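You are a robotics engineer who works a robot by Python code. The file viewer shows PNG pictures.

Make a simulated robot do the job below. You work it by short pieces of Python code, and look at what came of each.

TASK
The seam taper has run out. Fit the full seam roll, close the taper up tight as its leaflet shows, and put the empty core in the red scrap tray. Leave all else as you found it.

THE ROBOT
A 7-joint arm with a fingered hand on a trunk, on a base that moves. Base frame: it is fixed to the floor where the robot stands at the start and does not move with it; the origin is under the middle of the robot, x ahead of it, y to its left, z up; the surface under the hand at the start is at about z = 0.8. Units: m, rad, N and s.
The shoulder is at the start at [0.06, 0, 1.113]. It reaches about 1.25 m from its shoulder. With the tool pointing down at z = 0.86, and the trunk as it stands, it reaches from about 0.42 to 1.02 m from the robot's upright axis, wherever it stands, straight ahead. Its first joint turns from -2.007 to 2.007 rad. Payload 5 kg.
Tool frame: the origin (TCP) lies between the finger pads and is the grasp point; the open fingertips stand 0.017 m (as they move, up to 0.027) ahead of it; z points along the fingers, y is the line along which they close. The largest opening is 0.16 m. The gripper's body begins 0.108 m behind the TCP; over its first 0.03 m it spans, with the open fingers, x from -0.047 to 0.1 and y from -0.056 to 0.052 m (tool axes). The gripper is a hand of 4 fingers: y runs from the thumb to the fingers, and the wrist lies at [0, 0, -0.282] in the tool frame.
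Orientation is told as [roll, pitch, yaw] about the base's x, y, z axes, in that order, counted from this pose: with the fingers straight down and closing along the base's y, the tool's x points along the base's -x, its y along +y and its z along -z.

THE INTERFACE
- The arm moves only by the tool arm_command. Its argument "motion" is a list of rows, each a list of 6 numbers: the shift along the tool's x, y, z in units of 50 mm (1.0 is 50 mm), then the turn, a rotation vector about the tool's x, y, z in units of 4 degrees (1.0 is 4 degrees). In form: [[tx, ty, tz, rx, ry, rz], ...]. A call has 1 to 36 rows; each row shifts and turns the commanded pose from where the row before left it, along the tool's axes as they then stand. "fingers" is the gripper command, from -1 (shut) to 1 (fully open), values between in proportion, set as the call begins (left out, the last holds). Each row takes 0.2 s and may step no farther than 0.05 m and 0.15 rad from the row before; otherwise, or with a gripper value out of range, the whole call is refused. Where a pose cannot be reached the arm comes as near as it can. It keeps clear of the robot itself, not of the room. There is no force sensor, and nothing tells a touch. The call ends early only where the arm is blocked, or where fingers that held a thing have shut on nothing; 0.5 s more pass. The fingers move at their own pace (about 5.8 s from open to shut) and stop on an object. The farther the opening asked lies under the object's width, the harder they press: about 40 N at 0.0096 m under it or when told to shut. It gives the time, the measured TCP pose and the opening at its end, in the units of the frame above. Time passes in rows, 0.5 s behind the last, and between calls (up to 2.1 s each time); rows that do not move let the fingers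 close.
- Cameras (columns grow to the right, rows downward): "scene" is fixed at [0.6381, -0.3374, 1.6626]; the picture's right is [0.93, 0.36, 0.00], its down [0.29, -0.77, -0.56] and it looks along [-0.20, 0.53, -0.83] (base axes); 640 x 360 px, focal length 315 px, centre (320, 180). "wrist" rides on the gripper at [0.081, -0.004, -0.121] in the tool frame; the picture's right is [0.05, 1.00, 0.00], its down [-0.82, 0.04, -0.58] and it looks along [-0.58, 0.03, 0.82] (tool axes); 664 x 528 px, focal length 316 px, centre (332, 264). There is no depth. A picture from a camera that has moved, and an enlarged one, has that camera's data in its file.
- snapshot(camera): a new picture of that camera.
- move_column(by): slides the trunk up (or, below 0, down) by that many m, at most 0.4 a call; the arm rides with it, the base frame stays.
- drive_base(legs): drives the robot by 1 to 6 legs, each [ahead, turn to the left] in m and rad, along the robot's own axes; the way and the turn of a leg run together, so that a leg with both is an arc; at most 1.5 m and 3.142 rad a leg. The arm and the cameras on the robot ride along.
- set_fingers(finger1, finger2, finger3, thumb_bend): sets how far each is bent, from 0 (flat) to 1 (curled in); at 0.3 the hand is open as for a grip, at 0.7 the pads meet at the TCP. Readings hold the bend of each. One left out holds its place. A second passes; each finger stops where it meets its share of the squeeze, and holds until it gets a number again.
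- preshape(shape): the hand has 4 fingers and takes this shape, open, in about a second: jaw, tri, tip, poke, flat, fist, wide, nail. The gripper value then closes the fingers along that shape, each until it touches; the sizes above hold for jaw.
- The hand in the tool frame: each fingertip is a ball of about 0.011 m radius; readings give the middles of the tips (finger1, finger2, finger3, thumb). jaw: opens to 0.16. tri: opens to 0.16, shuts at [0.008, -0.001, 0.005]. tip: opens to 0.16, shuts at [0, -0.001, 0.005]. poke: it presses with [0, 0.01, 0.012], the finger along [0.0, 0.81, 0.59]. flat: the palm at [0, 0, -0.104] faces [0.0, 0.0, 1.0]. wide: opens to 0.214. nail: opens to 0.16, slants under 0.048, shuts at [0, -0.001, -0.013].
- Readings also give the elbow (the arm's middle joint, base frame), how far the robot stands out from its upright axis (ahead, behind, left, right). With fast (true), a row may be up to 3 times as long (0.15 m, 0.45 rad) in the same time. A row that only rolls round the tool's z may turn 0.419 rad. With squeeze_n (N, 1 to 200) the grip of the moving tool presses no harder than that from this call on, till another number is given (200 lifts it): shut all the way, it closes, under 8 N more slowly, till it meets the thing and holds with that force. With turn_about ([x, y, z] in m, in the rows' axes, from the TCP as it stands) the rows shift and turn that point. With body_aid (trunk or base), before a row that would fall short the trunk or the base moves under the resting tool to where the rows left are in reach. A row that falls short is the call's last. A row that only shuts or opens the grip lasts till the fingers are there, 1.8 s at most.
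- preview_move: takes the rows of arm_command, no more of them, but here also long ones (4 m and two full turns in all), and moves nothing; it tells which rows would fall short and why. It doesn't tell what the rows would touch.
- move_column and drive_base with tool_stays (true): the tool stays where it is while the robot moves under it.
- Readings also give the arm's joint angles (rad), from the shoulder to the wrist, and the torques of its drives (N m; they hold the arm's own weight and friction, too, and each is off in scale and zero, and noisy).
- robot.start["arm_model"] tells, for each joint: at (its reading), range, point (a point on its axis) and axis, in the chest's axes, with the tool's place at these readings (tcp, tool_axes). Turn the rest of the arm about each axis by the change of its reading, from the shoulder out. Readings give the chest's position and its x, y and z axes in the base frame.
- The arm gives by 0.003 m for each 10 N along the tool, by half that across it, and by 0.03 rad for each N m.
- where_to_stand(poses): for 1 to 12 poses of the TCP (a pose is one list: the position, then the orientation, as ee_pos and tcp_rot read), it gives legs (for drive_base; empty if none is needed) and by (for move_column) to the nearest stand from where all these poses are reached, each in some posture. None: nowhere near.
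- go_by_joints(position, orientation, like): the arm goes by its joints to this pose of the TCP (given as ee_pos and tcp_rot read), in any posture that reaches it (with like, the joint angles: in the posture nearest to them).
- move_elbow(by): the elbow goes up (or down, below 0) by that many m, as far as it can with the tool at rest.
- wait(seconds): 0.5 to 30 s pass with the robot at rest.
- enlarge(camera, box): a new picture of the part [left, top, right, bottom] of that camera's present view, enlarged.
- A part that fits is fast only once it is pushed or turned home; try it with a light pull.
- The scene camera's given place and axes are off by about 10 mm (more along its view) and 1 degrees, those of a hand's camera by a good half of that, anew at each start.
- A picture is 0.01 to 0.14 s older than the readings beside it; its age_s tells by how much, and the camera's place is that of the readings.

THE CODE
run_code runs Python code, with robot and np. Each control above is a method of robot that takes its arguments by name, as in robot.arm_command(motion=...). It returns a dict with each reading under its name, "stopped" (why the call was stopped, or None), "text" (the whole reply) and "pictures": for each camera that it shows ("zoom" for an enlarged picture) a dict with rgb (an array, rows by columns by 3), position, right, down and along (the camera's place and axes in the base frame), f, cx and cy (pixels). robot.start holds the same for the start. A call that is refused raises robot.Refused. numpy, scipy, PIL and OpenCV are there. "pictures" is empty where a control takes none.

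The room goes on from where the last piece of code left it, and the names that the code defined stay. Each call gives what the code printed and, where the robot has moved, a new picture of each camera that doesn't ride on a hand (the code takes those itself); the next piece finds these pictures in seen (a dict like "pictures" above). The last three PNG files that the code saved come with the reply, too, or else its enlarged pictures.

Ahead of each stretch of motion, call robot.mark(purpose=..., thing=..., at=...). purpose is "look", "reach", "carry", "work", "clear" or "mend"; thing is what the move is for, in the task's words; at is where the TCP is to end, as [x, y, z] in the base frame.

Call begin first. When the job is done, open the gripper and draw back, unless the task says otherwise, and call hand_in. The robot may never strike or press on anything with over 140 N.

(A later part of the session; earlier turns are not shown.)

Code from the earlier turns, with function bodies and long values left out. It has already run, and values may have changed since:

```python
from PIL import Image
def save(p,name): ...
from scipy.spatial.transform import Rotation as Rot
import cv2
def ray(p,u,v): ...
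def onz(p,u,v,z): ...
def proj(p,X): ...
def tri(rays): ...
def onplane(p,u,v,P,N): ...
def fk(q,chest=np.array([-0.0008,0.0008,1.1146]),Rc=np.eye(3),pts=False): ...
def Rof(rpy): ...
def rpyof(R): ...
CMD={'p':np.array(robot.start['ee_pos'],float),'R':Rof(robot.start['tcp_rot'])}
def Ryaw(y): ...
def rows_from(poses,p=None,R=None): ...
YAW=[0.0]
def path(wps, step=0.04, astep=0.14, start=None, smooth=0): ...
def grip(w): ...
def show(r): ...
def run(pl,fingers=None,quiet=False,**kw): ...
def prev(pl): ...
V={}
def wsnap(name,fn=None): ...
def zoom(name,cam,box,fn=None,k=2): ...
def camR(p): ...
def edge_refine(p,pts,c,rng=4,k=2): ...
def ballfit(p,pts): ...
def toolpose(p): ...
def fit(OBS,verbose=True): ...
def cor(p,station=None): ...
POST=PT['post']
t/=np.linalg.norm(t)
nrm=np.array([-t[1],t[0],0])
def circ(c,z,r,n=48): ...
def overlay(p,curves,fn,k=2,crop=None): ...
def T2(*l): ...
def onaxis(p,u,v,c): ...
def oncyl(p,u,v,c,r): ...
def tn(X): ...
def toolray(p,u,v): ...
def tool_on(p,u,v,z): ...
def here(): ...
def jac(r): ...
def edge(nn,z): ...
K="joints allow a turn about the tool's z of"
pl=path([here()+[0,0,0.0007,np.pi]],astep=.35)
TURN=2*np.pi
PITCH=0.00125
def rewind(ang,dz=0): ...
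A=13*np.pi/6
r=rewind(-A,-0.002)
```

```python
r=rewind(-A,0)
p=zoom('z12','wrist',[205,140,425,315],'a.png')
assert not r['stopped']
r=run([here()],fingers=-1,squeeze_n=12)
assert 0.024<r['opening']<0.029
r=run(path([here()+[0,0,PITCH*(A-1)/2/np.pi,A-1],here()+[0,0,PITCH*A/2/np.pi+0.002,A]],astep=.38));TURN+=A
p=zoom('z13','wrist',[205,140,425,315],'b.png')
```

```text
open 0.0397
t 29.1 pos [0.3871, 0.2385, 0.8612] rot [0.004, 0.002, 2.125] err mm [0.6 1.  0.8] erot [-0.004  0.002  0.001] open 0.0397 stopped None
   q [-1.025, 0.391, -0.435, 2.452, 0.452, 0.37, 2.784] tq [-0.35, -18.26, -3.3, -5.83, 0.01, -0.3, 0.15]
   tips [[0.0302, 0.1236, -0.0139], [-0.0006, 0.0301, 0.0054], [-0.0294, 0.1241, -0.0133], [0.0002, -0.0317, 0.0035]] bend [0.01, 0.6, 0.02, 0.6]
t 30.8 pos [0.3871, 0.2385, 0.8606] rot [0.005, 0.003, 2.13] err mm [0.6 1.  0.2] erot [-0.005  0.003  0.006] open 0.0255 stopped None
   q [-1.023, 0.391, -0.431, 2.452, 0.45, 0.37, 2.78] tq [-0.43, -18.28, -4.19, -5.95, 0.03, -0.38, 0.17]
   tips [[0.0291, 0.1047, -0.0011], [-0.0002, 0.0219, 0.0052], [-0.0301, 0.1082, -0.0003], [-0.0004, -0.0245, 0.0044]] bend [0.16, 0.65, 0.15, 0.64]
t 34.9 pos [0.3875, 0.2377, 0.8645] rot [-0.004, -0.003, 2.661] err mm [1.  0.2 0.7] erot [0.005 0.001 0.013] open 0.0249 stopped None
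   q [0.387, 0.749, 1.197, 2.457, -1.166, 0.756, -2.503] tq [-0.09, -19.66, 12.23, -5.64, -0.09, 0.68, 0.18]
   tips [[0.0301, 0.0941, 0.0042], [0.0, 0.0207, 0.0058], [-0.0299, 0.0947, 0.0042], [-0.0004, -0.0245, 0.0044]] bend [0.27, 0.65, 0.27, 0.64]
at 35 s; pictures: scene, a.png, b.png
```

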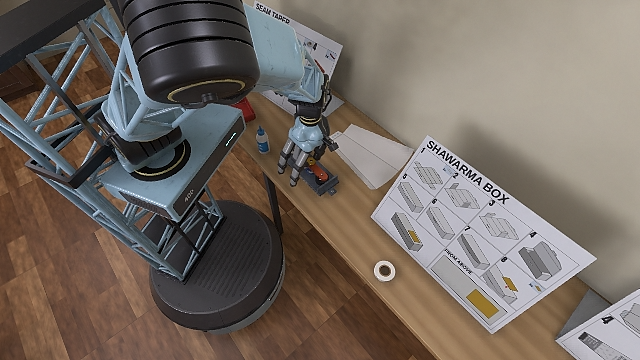

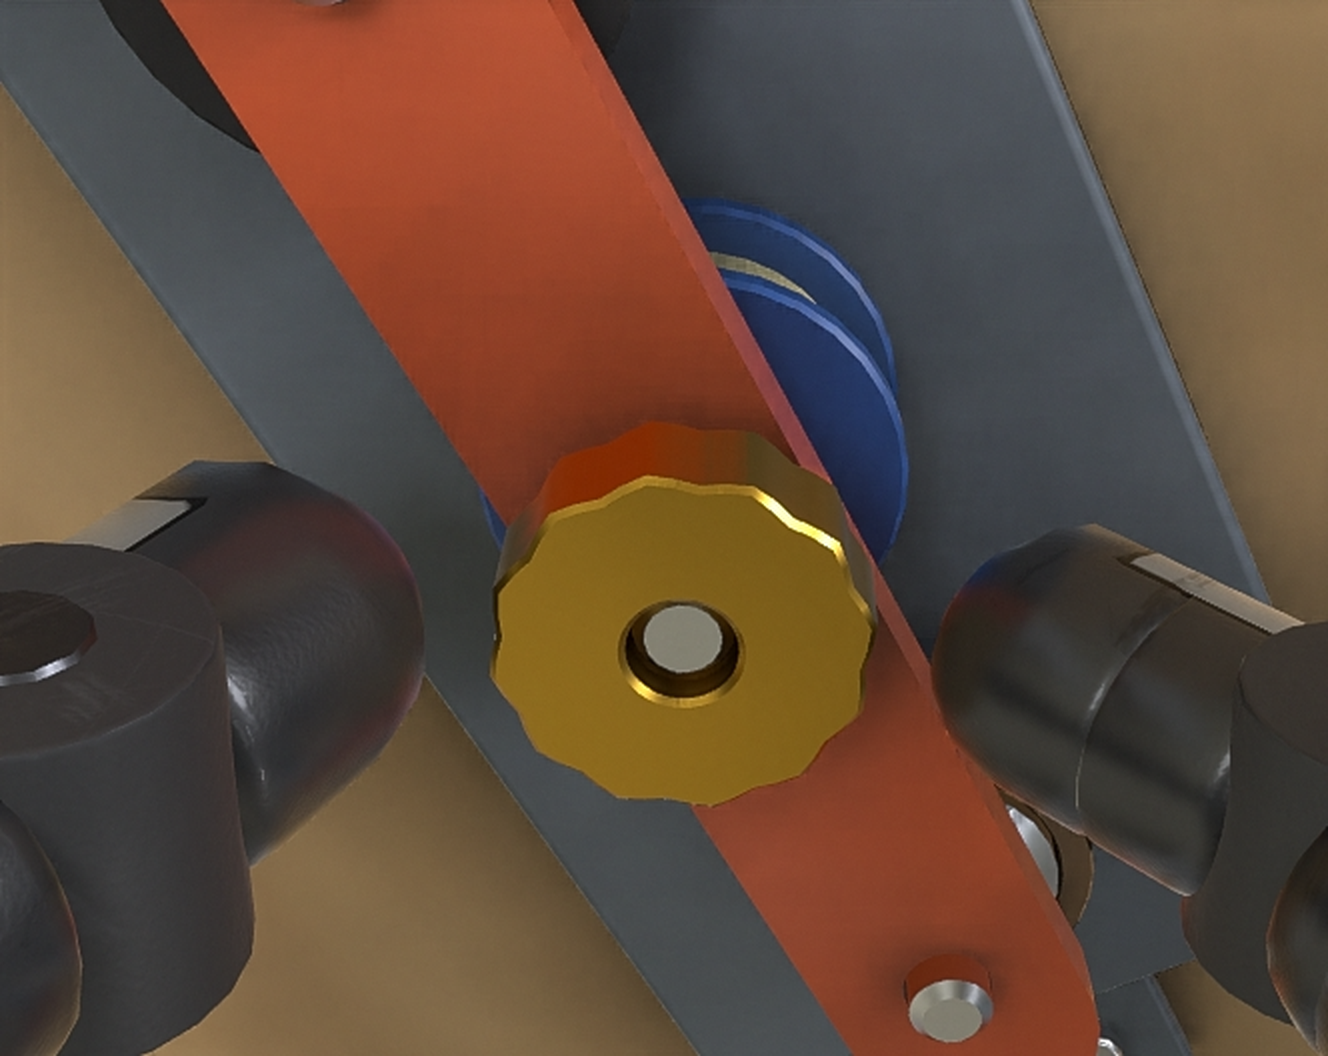

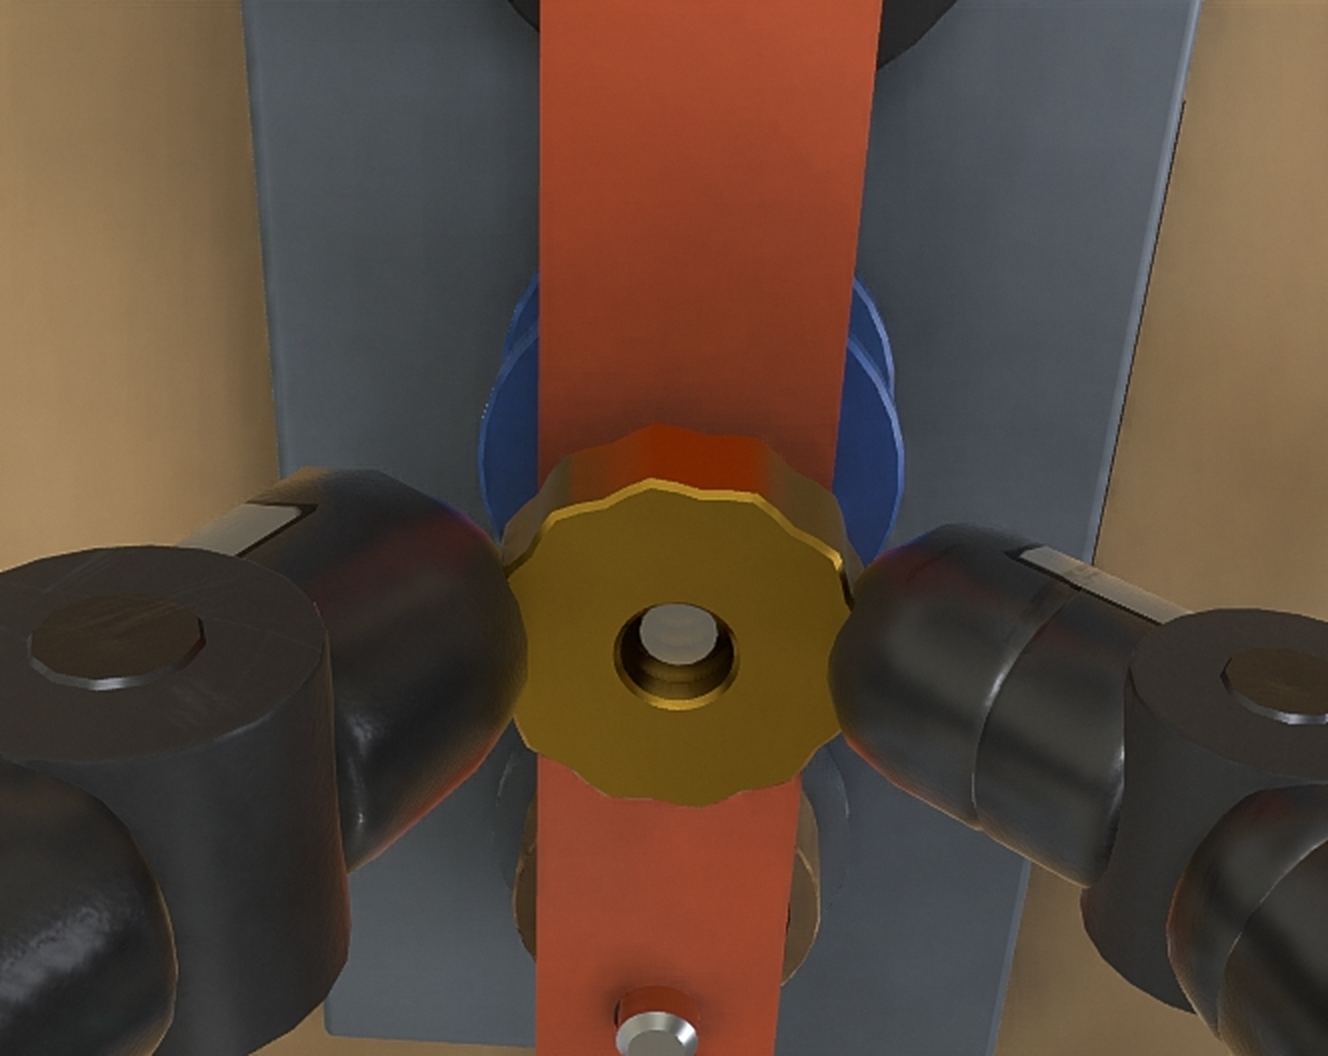

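```python
def rewind(ang,dz=0):
    r=run([here()],fingers=grip(0.039),quiet=True);print('open',r['opening'],r['ee_pos'])
    assert r['opening']>0.034
    return run(path([here()+[0,0,dz,ang]],astep=.41))
p=zoom('s13','scene',[285,147,339,177],'c.png')
r=rewind(-A,-0.0022)
p=zoom('z14','wrist',[205,140,425,315],'a.png')
assert not r['stopped']
r=run([here()],fingers=-1,squeeze_n=10)
assert 0.024<r['opening']<0.030
r=run(path([here()+[0,0,PITCH*(A-1)/2/np.pi,A-1],here()+[0,0,PITCH*A/2/np.pi+0.002,A]],astep=.38));TURN+=A
p=zoom('z15','wrist',[205,140,425,315],'b.png')
p=zoom('s15','scene',[285,147,339,177],'d.png')
```

```text
open 0.0392 [0.3862, 0.2382, 0.8656]
t 40.6 pos [0.3879, 0.2387, 0.8635] rot [0.002, -0.006, 2.122] err mm [1.4 1.2 1.9] erot [ 0.004  0.005 -0.002] open 0.0388 stopped None
   q [-1.009, 0.382, -0.424, 2.454, 0.452, 0.372, 2.779] tq [-0.64, -17.07, -2.95, -5.86, 0.03, -0.44, 0.1]
   tips [[0.0303, 0.1247, -0.0147], [0.0003, 0.0303, 0.006], [-0.03, 0.1242, -0.0151], [0.0005, -0.0313, 0.0041]] bend [0.01, 0.6, 0.02, 0.6]
t 42.1 pos [0.3876, 0.2387, 0.8631] rot [0.003, -0.005, 2.132] err mm [1.1 1.2 1.5] erot [0.003 0.005 0.008] open 0.0252 stopped None
   q [-1.009, 0.382, -0.421, 2.454, 0.449, 0.372, 2.773] tq [-0.86, -17.83, -3.88, -6.43, 0.04, -0.48, 0.14]
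   tips [[0.0303, 0.1121, -0.0047], [0.0002, 0.0218, 0.0059], [-0.0305, 0.1107, -0.0037], [-0.0003, -0.0247, 0.0036]] bend [0.13, 0.64, 0.13, 0.63]
t 46.4 pos [0.3872, 0.2374, 0.8663] rot [-0.002, 0.001, 2.658] err mm [ 0.7 -0.1  1.4] erot [ 0.001 -0.002  0.01 ] open 0.0247 stopped None
   q [0.394, 0.756, 1.213, 2.456, -1.168, 0.777, -2.494] tq [-0.26, -19.31, 13.61, -5.37, 0.06, -0.15, 0.17]
   tips [[0.0296, 0.0989, 0.0034], [-0.0001, 0.0205, 0.0063], [-0.0303, 0.0952, 0.0034], [-0.0003, -0.0247, 0.0036]] bend [0.23, 0.65, 0.27, 0.63]
at 46 s; pictures: scene, a.png, b.png, d.png
```

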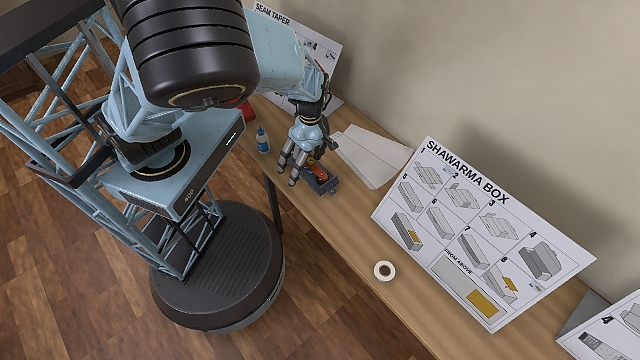

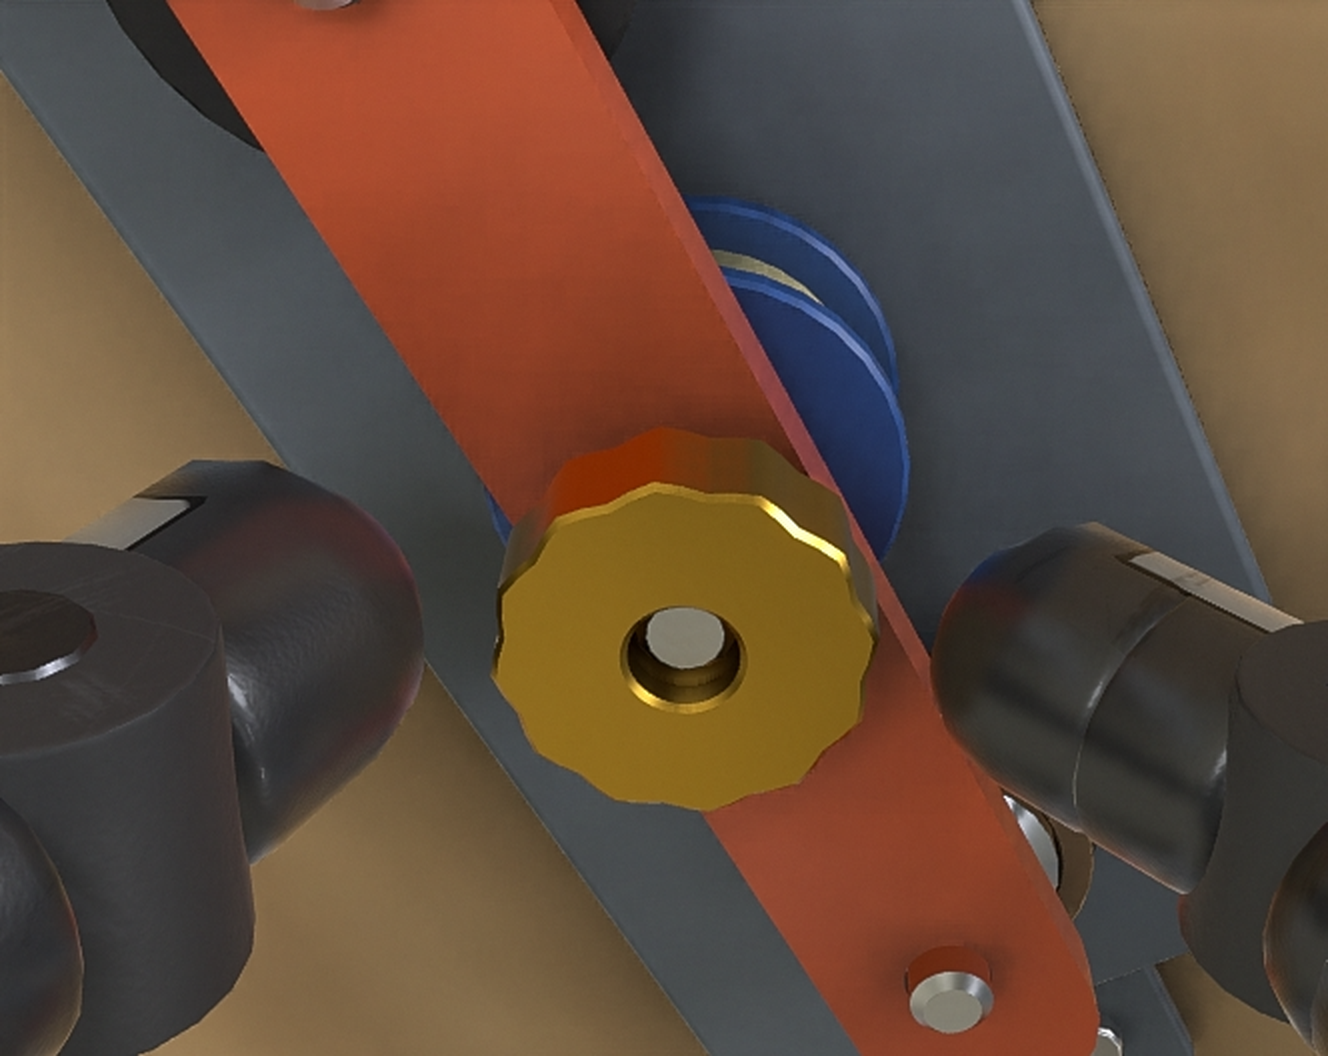

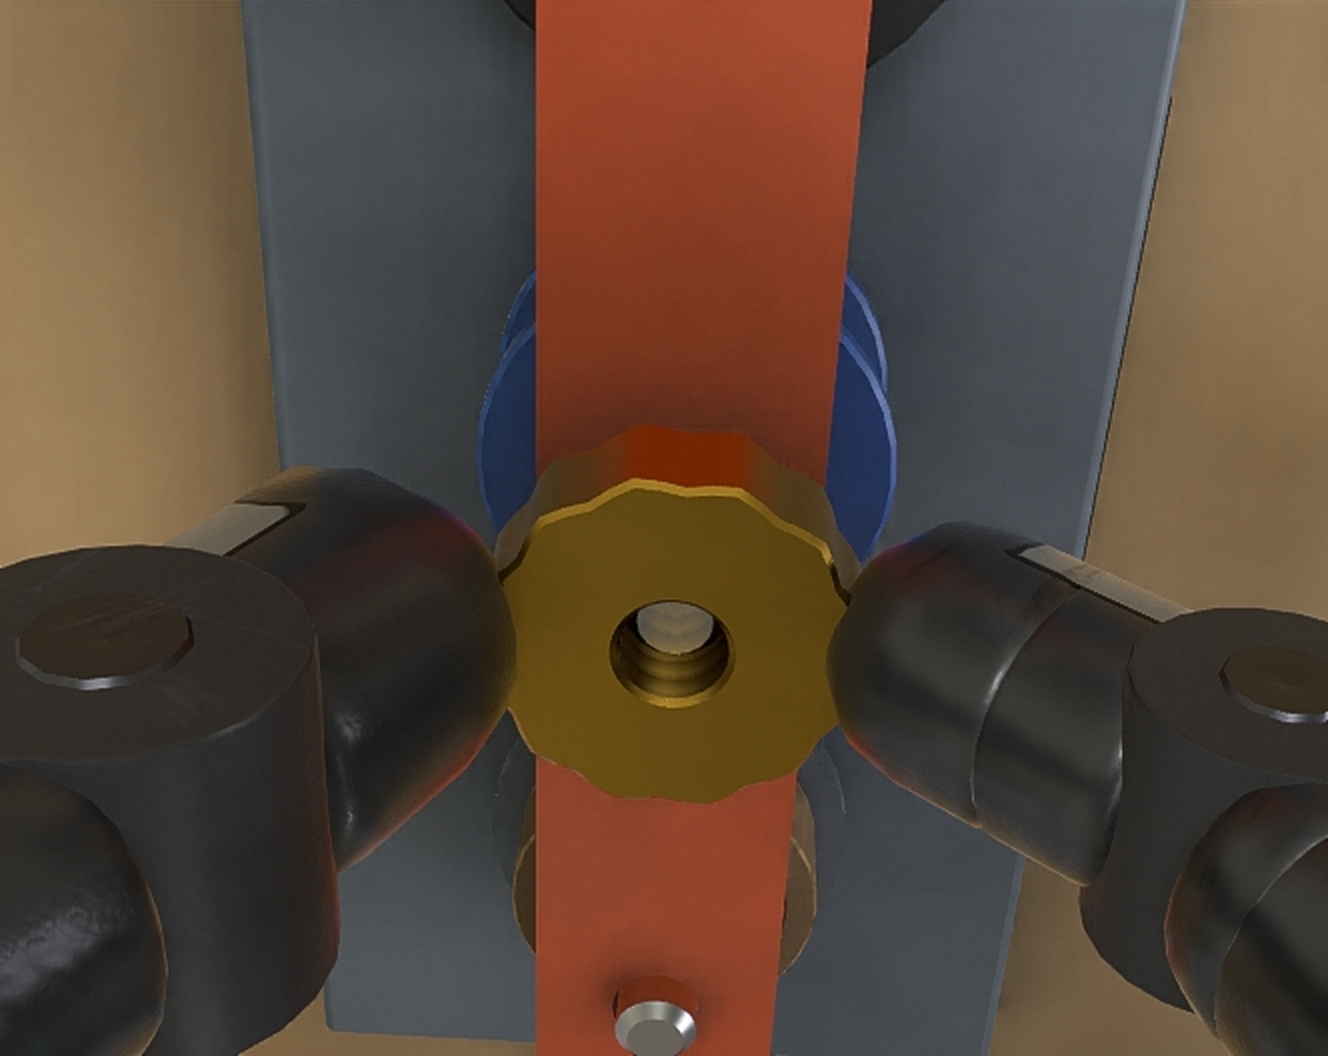

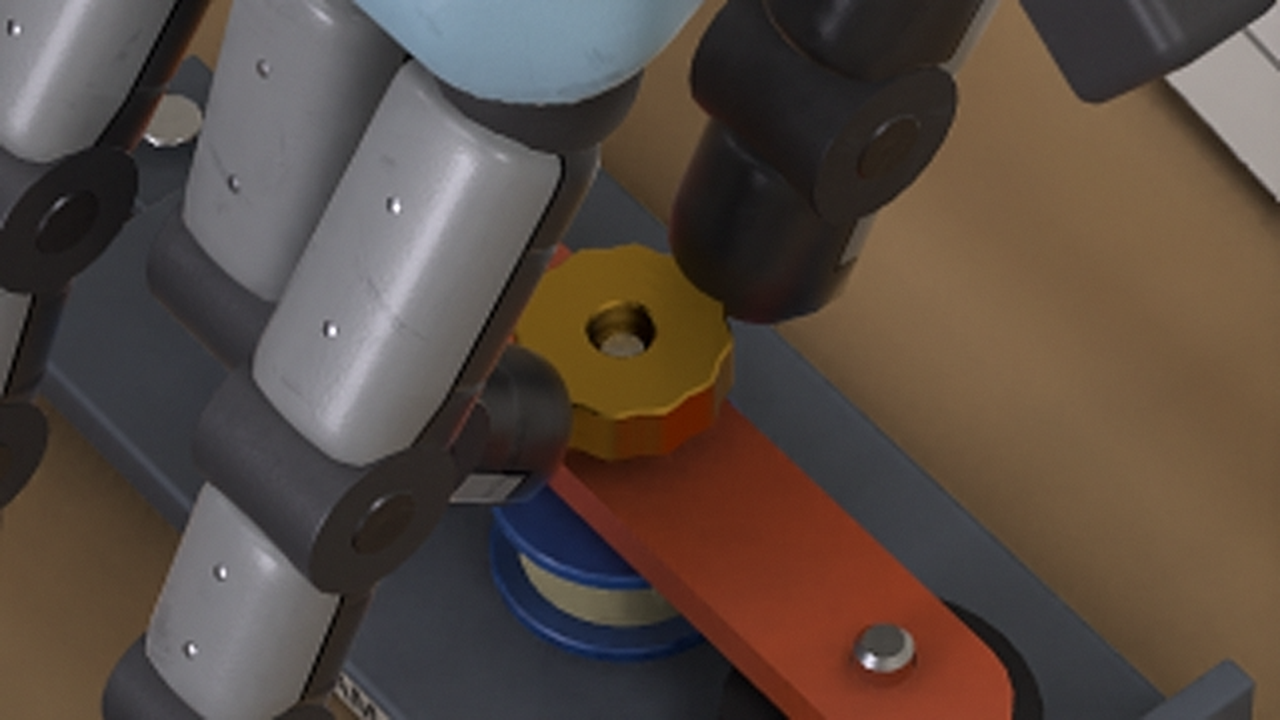

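```python
def match(ref,img,box,m=25):
    x0,y0,x1,y1=box;T=ref[y0:y1,x0:x1];X0,Y0_=max(0,x0-m),max(0,y0-m);S=img[Y0_:y1+m,X0:x1+m]
    res=cv2.matchTemplate(S.astype(np.float32),T.astype(np.float32),cv2.TM_CCOEFF_NORMED);j,i=np.unravel_index(res.argmax(),res.shape)
    def sub(a_,b_,c_):return .5*(a_-c_)/(a_-2*b_+c_)
    dx=sub(*res[j,i-1:i+2]) if 0<i<res.shape[1]-1 else 0;dy=sub(*res[j-1:j+2,i]) if 0<j<res.shape[0]-1 else 0
    return np.array([X0+i+dx-x0,Y0_+j+dy-y0]),res.max()
def rise(p):
    dp,s1=match(V['z15']['rgb'],p['rgb'],(302,484,354,516),50);dn,s2=match(V['z15']['rgb'],p['rgb'],(280,228,400,290))
    return -dp[1]/3.65+dn[1]/3.1,dp,dn,s1,s2
for k in('z10','z11','z13','z15'):print(k,rise(V[k]))
print(match(V['s15']['rgb'],V['s13']['rgb'],(295,185,365,232)))
last=0;NS=3
def stroke():
    global TURN,last,NS
    r=rewind(-A,-0.0021);assert not r['stopped']
    r=run([here()],fingers=-1,squeeze_n=10,quiet=True);assert 0.023<r['opening']<0.030
    r=run(path([here()+[0,0,PITCH*(A-1)/2/np.pi,A-1],here()+[0,0,PITCH*A/2/np.pi+0.002,A]],astep=.38));TURN+=A;NS+=1
    assert not r['stopped'] and np.linalg.norm((np.array(r['ee_pos'])-POST)[:2])<0.003
    p=zoom('u%d'%NS,'wrist',[205,140,425,315],'a.png');s=zoom('us%d'%NS,'scene',[285,147,339,177],'b.png')
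    x=rise(p);d=x[0]-last;last=x[0];print('turns',TURN/2/np.pi,'rise',d,x,match(V['s15']['rgb'],s['rgb'],(295,185,365,232)))
    return d
for i in range(3):
    d=stroke()
    if not 0.9<d<1.9:break
```

```text
z10 (np.float64(-2.8685723442026227), array([-0.0447, 12.    ]), array([0.0635, 1.2992]), np.float32(0.9757847), np.float32(0.9271373))
z11 (np.float64(-2.854248105992377), array([ 2.4415, 10.0639]), array([ 0.4487, -0.3007]), np.float32(0.9765844), np.float32(0.94018006))
z13 (np.float64(-1.2013643282048743), array([0.7194, 5.2395]), array([4.6628, 0.7258]), np.float32(0.98086894), np.float32(0.8290045))
z15 (np.float64(0.00024130886442830907), array([-0.0002, -0.0069]), array([ 0.0017, -0.0051]), np.float32(0.9999999), np.float32(0.9999996))
(array([-1.4099,  3.578 ]), np.float32(0.96776015))
open 0.0386 [0.3871, 0.237, 0.8674]
t 51.9 pos [0.3881, 0.239, 0.8651] rot [0.005, 0.0, 2.126] err mm [1.6 1.5 2.3] erot [-0.003  0.004  0.002] open 0.0386 stopped None
   q [-1.002, 0.38, -0.412, 2.452, 0.421, 0.37, 2.81] tq [-0.27, -17.45, -2.94, -5.53, 0.1, -0.39, 0.13]
   tips [[0.0296, 0.1254, -0.0157], [-0.0003, 0.0293, 0.0061], [-0.0303, 0.1238, -0.0151], [-0.0007, -0.0316, 0.0039]] bend [0.02, 0.6, 0.02, 0.6]
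t 57.6 pos [0.3875, 0.2388, 0.8681] rot [0.004, 0.001, 2.662] err mm [1.  1.3 1.9] erot [-0.004  0.001  0.014] open 0.0255 stopped None
   q [0.396, 0.757, 1.216, 2.452, -1.161, 0.78, -2.505] tq [-0.73, -18.41, 12.2, -5.51, 0.06, -0.35, 0.21]
   tips [[0.0296, 0.0948, 0.0049], [0.0003, 0.0223, 0.0062], [-0.0299, 0.0961, 0.0042], [0.0001, -0.0239, 0.0041]] bend [0.27, 0.65, 0.26, 0.64]
turns 4.25 rise 1.67809696269678 (np.float64(1.67809696269678), array([ 3.9491, -9.8127]), array([ 1.6782, -3.132 ]), np.float32(0.9869233), np.float32(0.52786285)) (array([-1.3791, -6.4014]), np.float32(0.85091037))
open 0.0394 [0.3877, 0.2386, 0.8681]
t 63.2 pos [0.3862, 0.2393, 0.8666] rot [-0.001, -0.007, 2.126] err mm [-0.3  1.8  2.5] erot [0.006 0.003 0.002] open 0.0397 stopped None
   q [-0.991, 0.37, -0.401, 2.454, 0.408, 0.375, 2.817] tq [-0.4, -17.78, -2.92, -5.79, 0.1, -0.43, 0.12]
   tips [[0.0303, 0.1249, -0.0151], [0.0005, 0.0302, 0.0064], [-0.0305, 0.1247, -0.0153], [-0.0004, -0.0322, 0.0039]] bend [0.01, 0.6, 0.01, 0.6]
t 68.8 pos [0.3876, 0.2373, 0.8737] rot [-0.004, 0.001, 2.66] err mm [ 1.1 -0.2  6.2] erot [ 0.003 -0.003  0.012] open 0.0223 stopped None
   q [0.414, 0.757, 1.237, 2.456, -1.157, 0.785, -2.508] tq [-0.9, -17.99, 11.36, -4.69, 0.19, -0.52, 0.14]
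   tips [[0.0305, 0.0944, 0.0042], [0.0001, 0.0203, 0.0061], [-0.0301, 0.0952, 0.0043], [0.0004, -0.0225, 0.0031]] bend [0.26, 0.65, 0.27, 0.64]
turns 5.333333333333333 rise -0.21387607899588712 (np.float64(1.464220883700893), array([  2.2686, -20.9369]), array([  3.545 , -13.2429]), np.float32(0.97825235), np.float32(0.42013)) (array([ 0.9996, -6.0399]), np.float32(0.6600159))
at 69 s; pictures: scene, a.png, b.png
```

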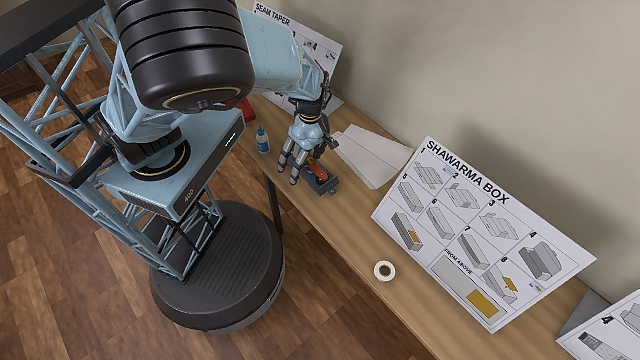

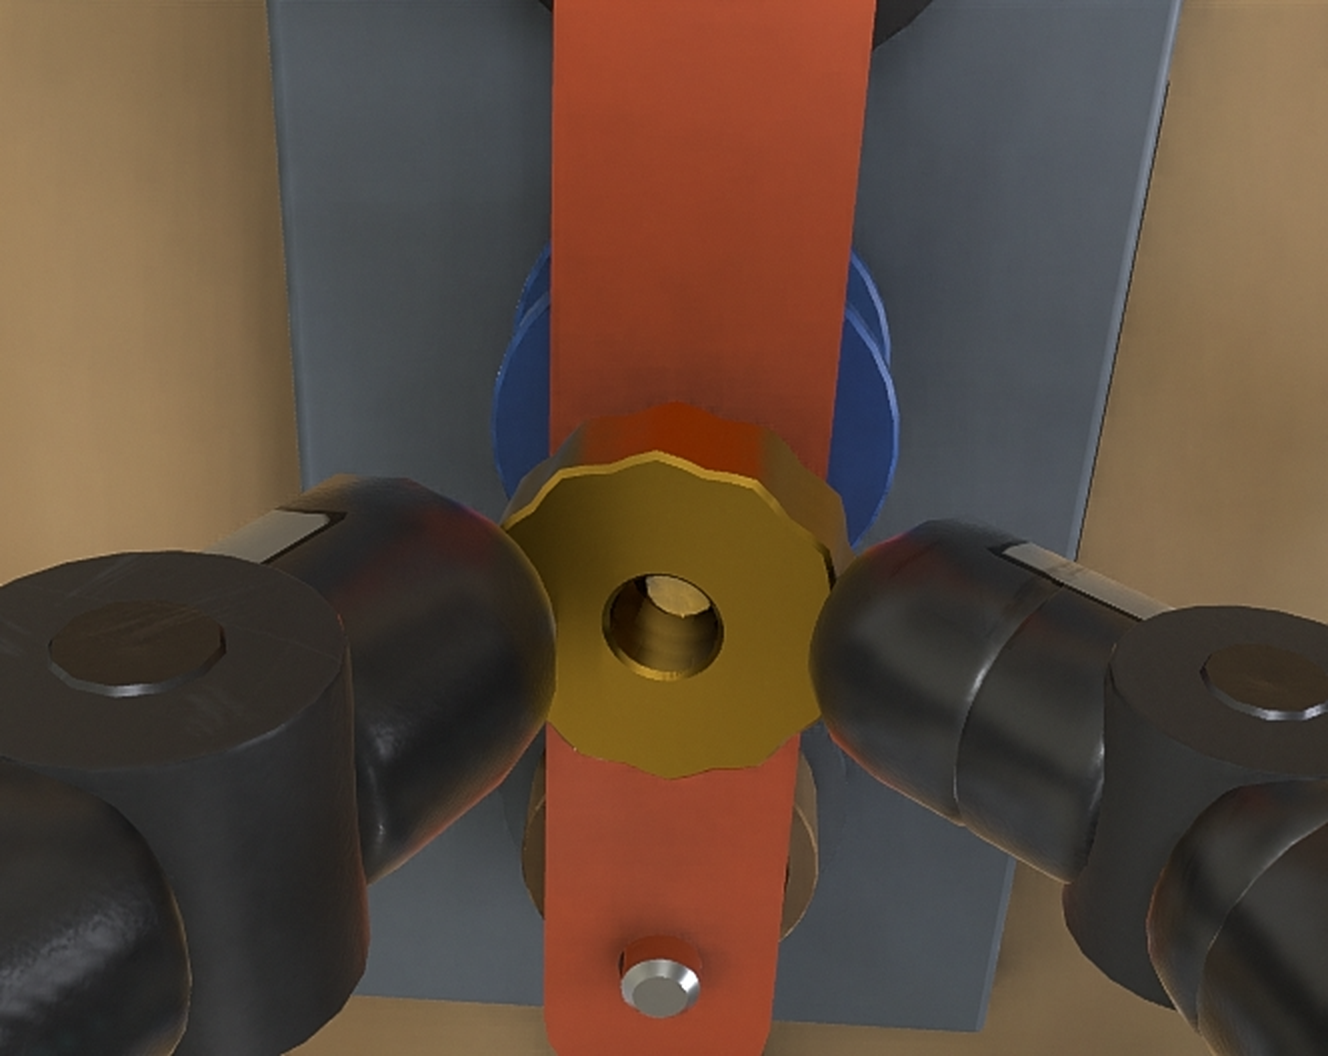

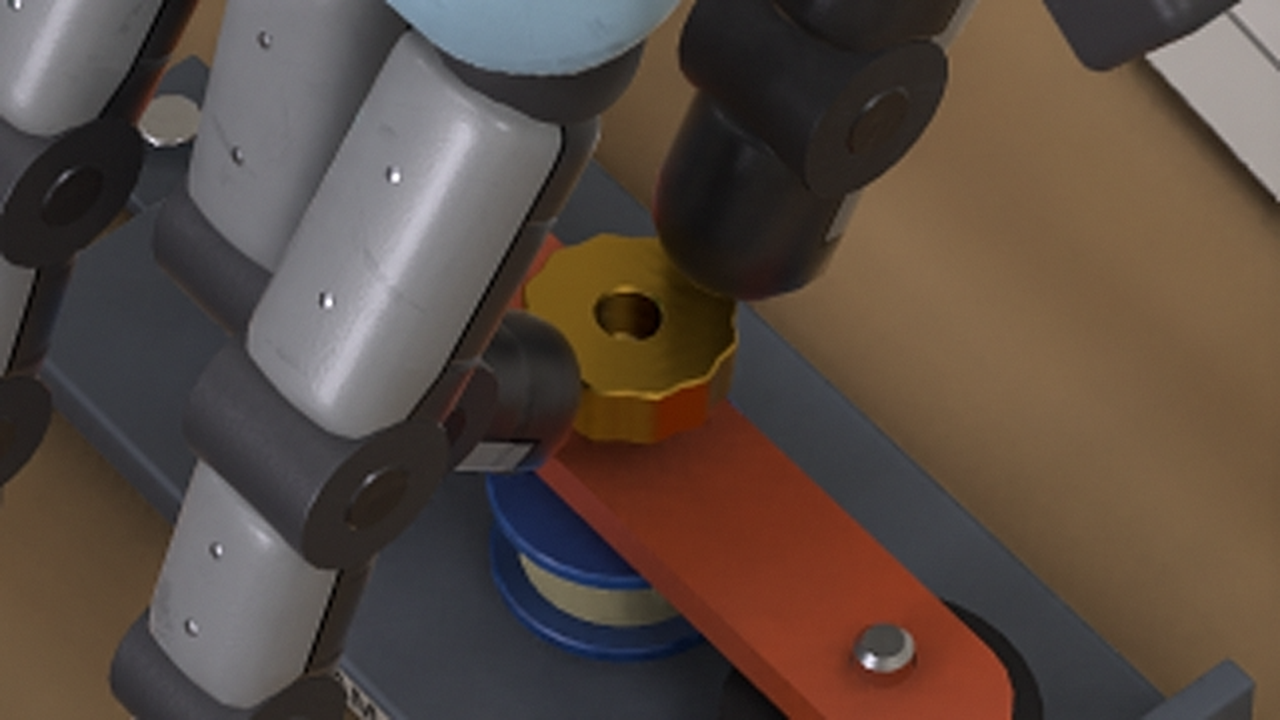

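```python
robot.mark(purpose='mend',thing='thumb nut: grip it lower',at=[0.3874,0.2383,0.863])
r=run([here()],fingers=grip(0.039))
p=zoom('z16','wrist',[205,140,425,315],'a.png');s=zoom('s16','scene',[285,147,339,177],'b.png')
Image.fromarray(V['u4']['rgb']).save('c.png')
print(toolpose(p)[0],rise(p))
```

```text
t 70.5 pos [0.388, 0.2386, 0.8722] rot [-0.003, -0.001, 2.655] err mm [1.5 1.1 4.7] erot [ 0.003 -0.001  0.007] open 0.0391 stopped None
   q [0.41, 0.757, 1.234, 2.454, -1.155, 0.785, -2.503] tq [-0.55, -18.07, 12.11, -4.99, 0.09, -0.41, 0.16]
   tips [[0.0293, 0.1214, -0.0107], [-0.0003, 0.0295, 0.0069], [-0.0301, 0.1231, -0.0141], [0.0002, -0.0322, 0.0045]] bend [0.04, 0.6, 0.02, 0.6]
[0.387  0.2381 0.8724] (np.float64(0.7874647010376226), array([  4.1983, -19.2456]), array([  8.9555, -13.9045]), np.float32(0.97697586), np.float32(0.6532137))
at 71 s; pictures: scene, a.png, b.png, c.png
```

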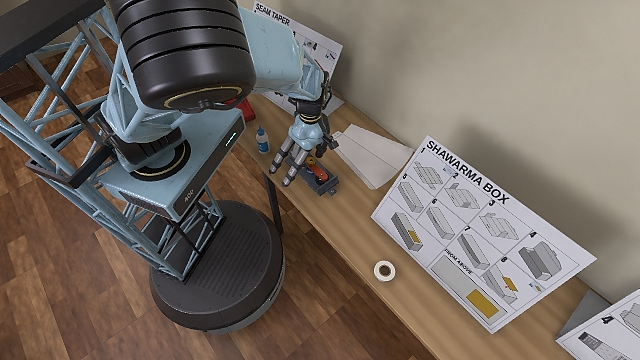

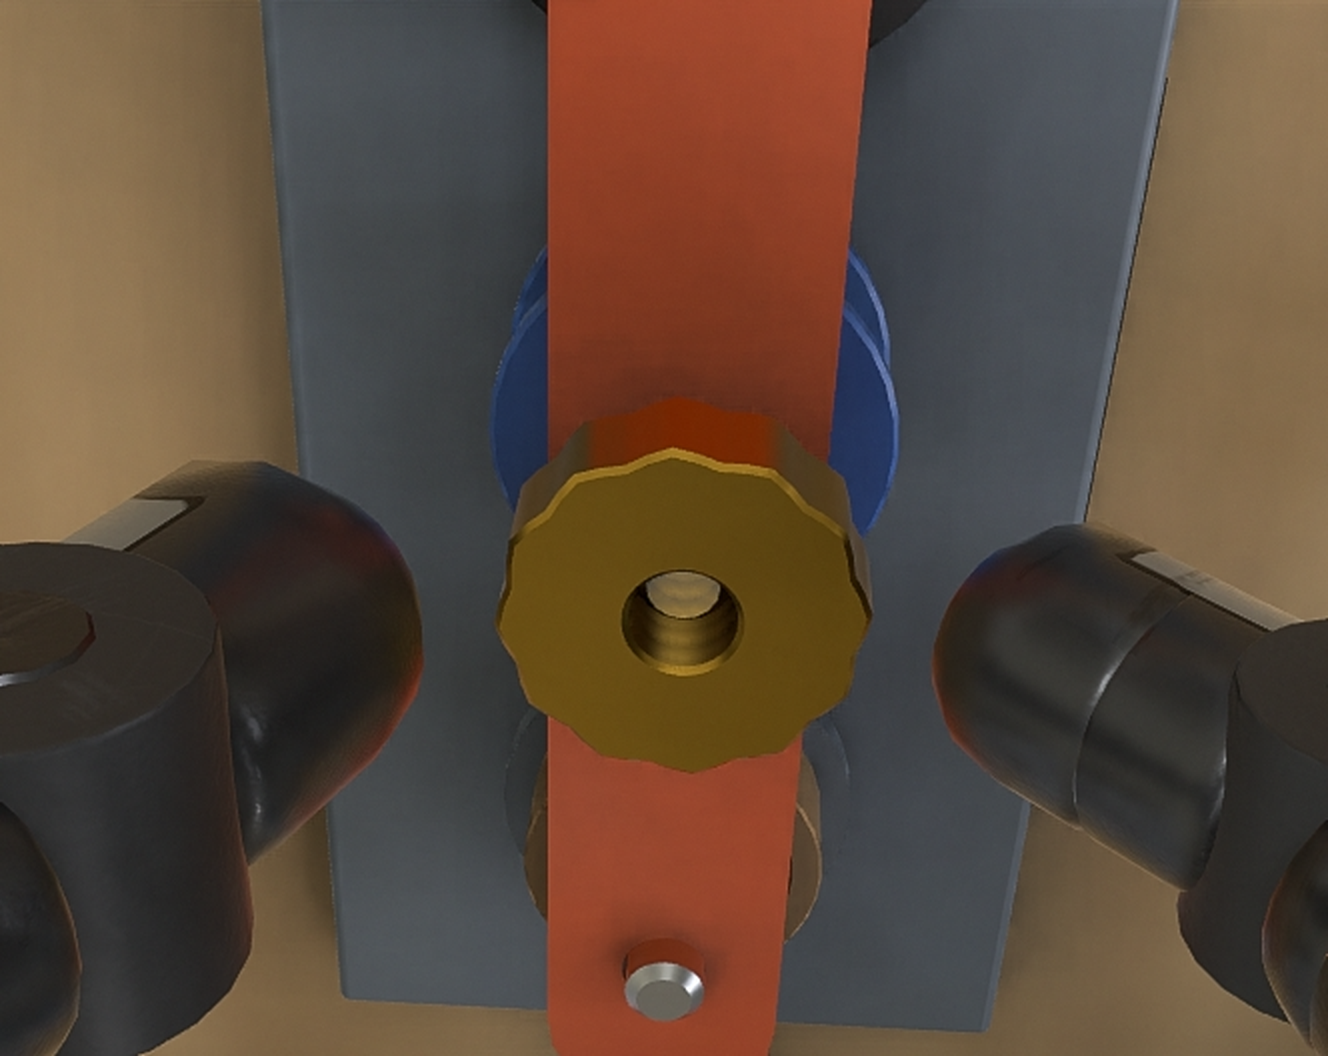

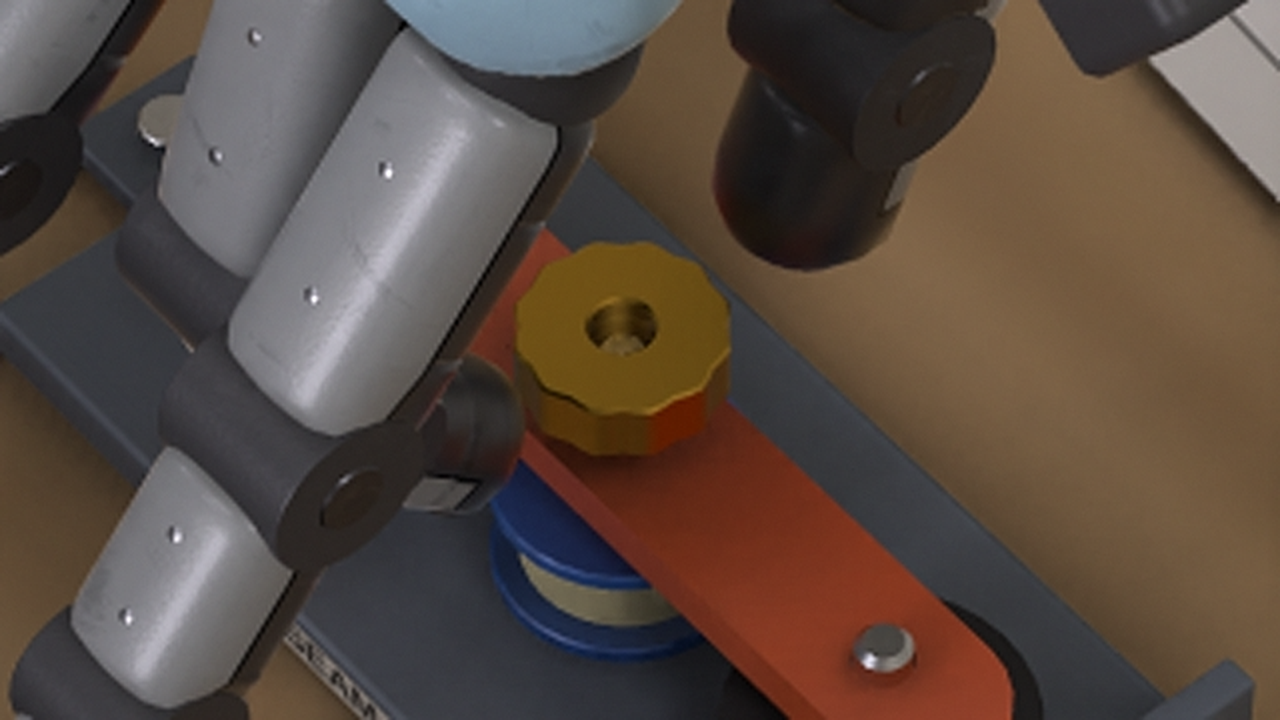

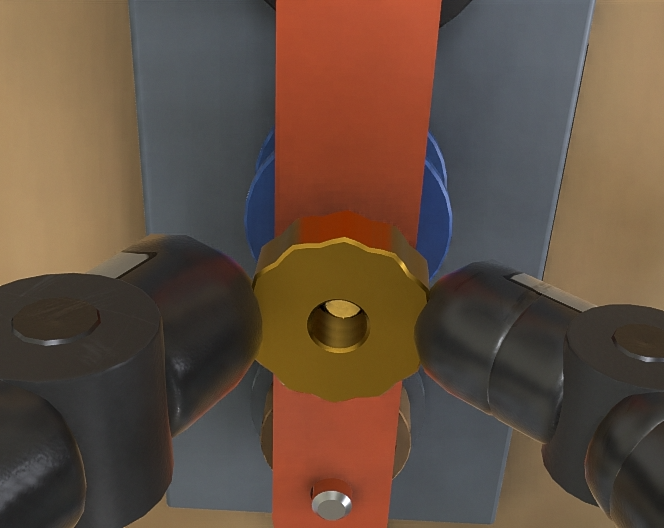

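```python
def sync(rot=False):
    p=wsnap('_');tp,tR=toolpose(p);print('sync',np.round((tp-CMD['p'])*1000,1),Rot.from_matrix(tR@CMD['R'].T).as_rotvec());CMD['p']=tp
    if rot: CMD['R']=tR
    return tp,tR
print(T2((cor(V['z16']),683,622),(cor(V['s16']),622,325)),onaxis(cor(V['s16']),622,325,POST))
sync()
r=run(path([[POST[0],POST[1],0.8626,YAW[0]-0.187]],step=.005))
p=zoom('z17','wrist',[205,140,425,315],'a.png')
r=run([here()],fingers=-1,squeeze_n=8)
assert 0.023<r['opening']<0.030
NUTSPOT=POST*[1,1,0]+0.165*t+0.005*nrm;print(NUTSPOT)
robot.mark(purpose='carry',thing='thumb nut: set it on the bench',at=[NUTSPOT[0],NUTSPOT[1],0.818])
p=zoom('z18','wrist',[205,140,425,315])
r=run(path([here()+[0,0,0.024,0]],step=.006))
p=zoom('z19','wrist',[205,140,425,315],'b.png');s=zoom('s19','scene',[280,140,344,176],'c.png')
```

```text
(array([0.3872, 0.2385, 0.8615]), [np.float64(0.000421349305863558), np.float64(0.0004213493058636037)]) (np.float64(0.8611756031979277), np.float64(0.00010955286030558355))
sync [0.6 0.6 4.9] [0.003  0.0014 0.0076]
t 71.3 pos [0.3873, 0.2387, 0.8628] rot [0.0, 0.0, 2.466] err mm [-0.1  0.4  0.2] erot [0.    0.    0.005] open 0.0391 stopped None
   q [0.372, 0.737, 1.176, 2.456, -1.161, 0.742, -2.314] tq [-0.04, -18.17, 11.88, -4.85, 0.19, -0.21, 0.14]
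   tips [[0.0298, 0.1243, -0.0143], [-0.0003, 0.0295, 0.0069], [-0.0301, 0.1231, -0.0141], [0.0002, -0.0322, 0.0045]] bend [0.01, 0.6, 0.02, 0.6]
t 72.8 pos [0.3873, 0.2385, 0.8628] rot [0.0, -0.001, 2.471] err mm [-0.1  0.2  0.2] erot [0.001 0.001 0.01 ] open 0.0251 stopped None
   q [0.372, 0.737, 1.178, 2.456, -1.161, 0.742, -2.316] tq [-0.6, -18.06, 11.9, -5.37, 0.12, -0.38, 0.1]
   tips [[0.0295, 0.1101, -0.0034], [0.0005, 0.0217, 0.0059], [-0.03, 0.112, -0.0055], [-0.0002, -0.0251, 0.0032]] bend [0.14, 0.65, 0.13, 0.63]
[0.5349 0.1644 0.    ]
t 74.1 pos [0.3862, 0.2382, 0.8857] rot [-0.002, 0.0, 2.471] err mm [-1.2 -0.1 -0.9] erot [ 0.002 -0.001  0.01 ] open 0.0244 stopped None
   q [0.426, 0.716, 1.255, 2.452, -1.094, 0.777, -2.363] tq [-1.05, -16.95, 12.08, -5.69, 0.16, -0.26, 0.1]
   tips [[0.0299, 0.1, 0.0027], [-0.0007, 0.0211, 0.0062], [-0.0301, 0.0993, 0.0029], [0.0001, -0.0245, 0.0043]] bend [0.22, 0.65, 0.23, 0.63]
at 74 s; pictures: scene, a.png, b.png, c.png
```

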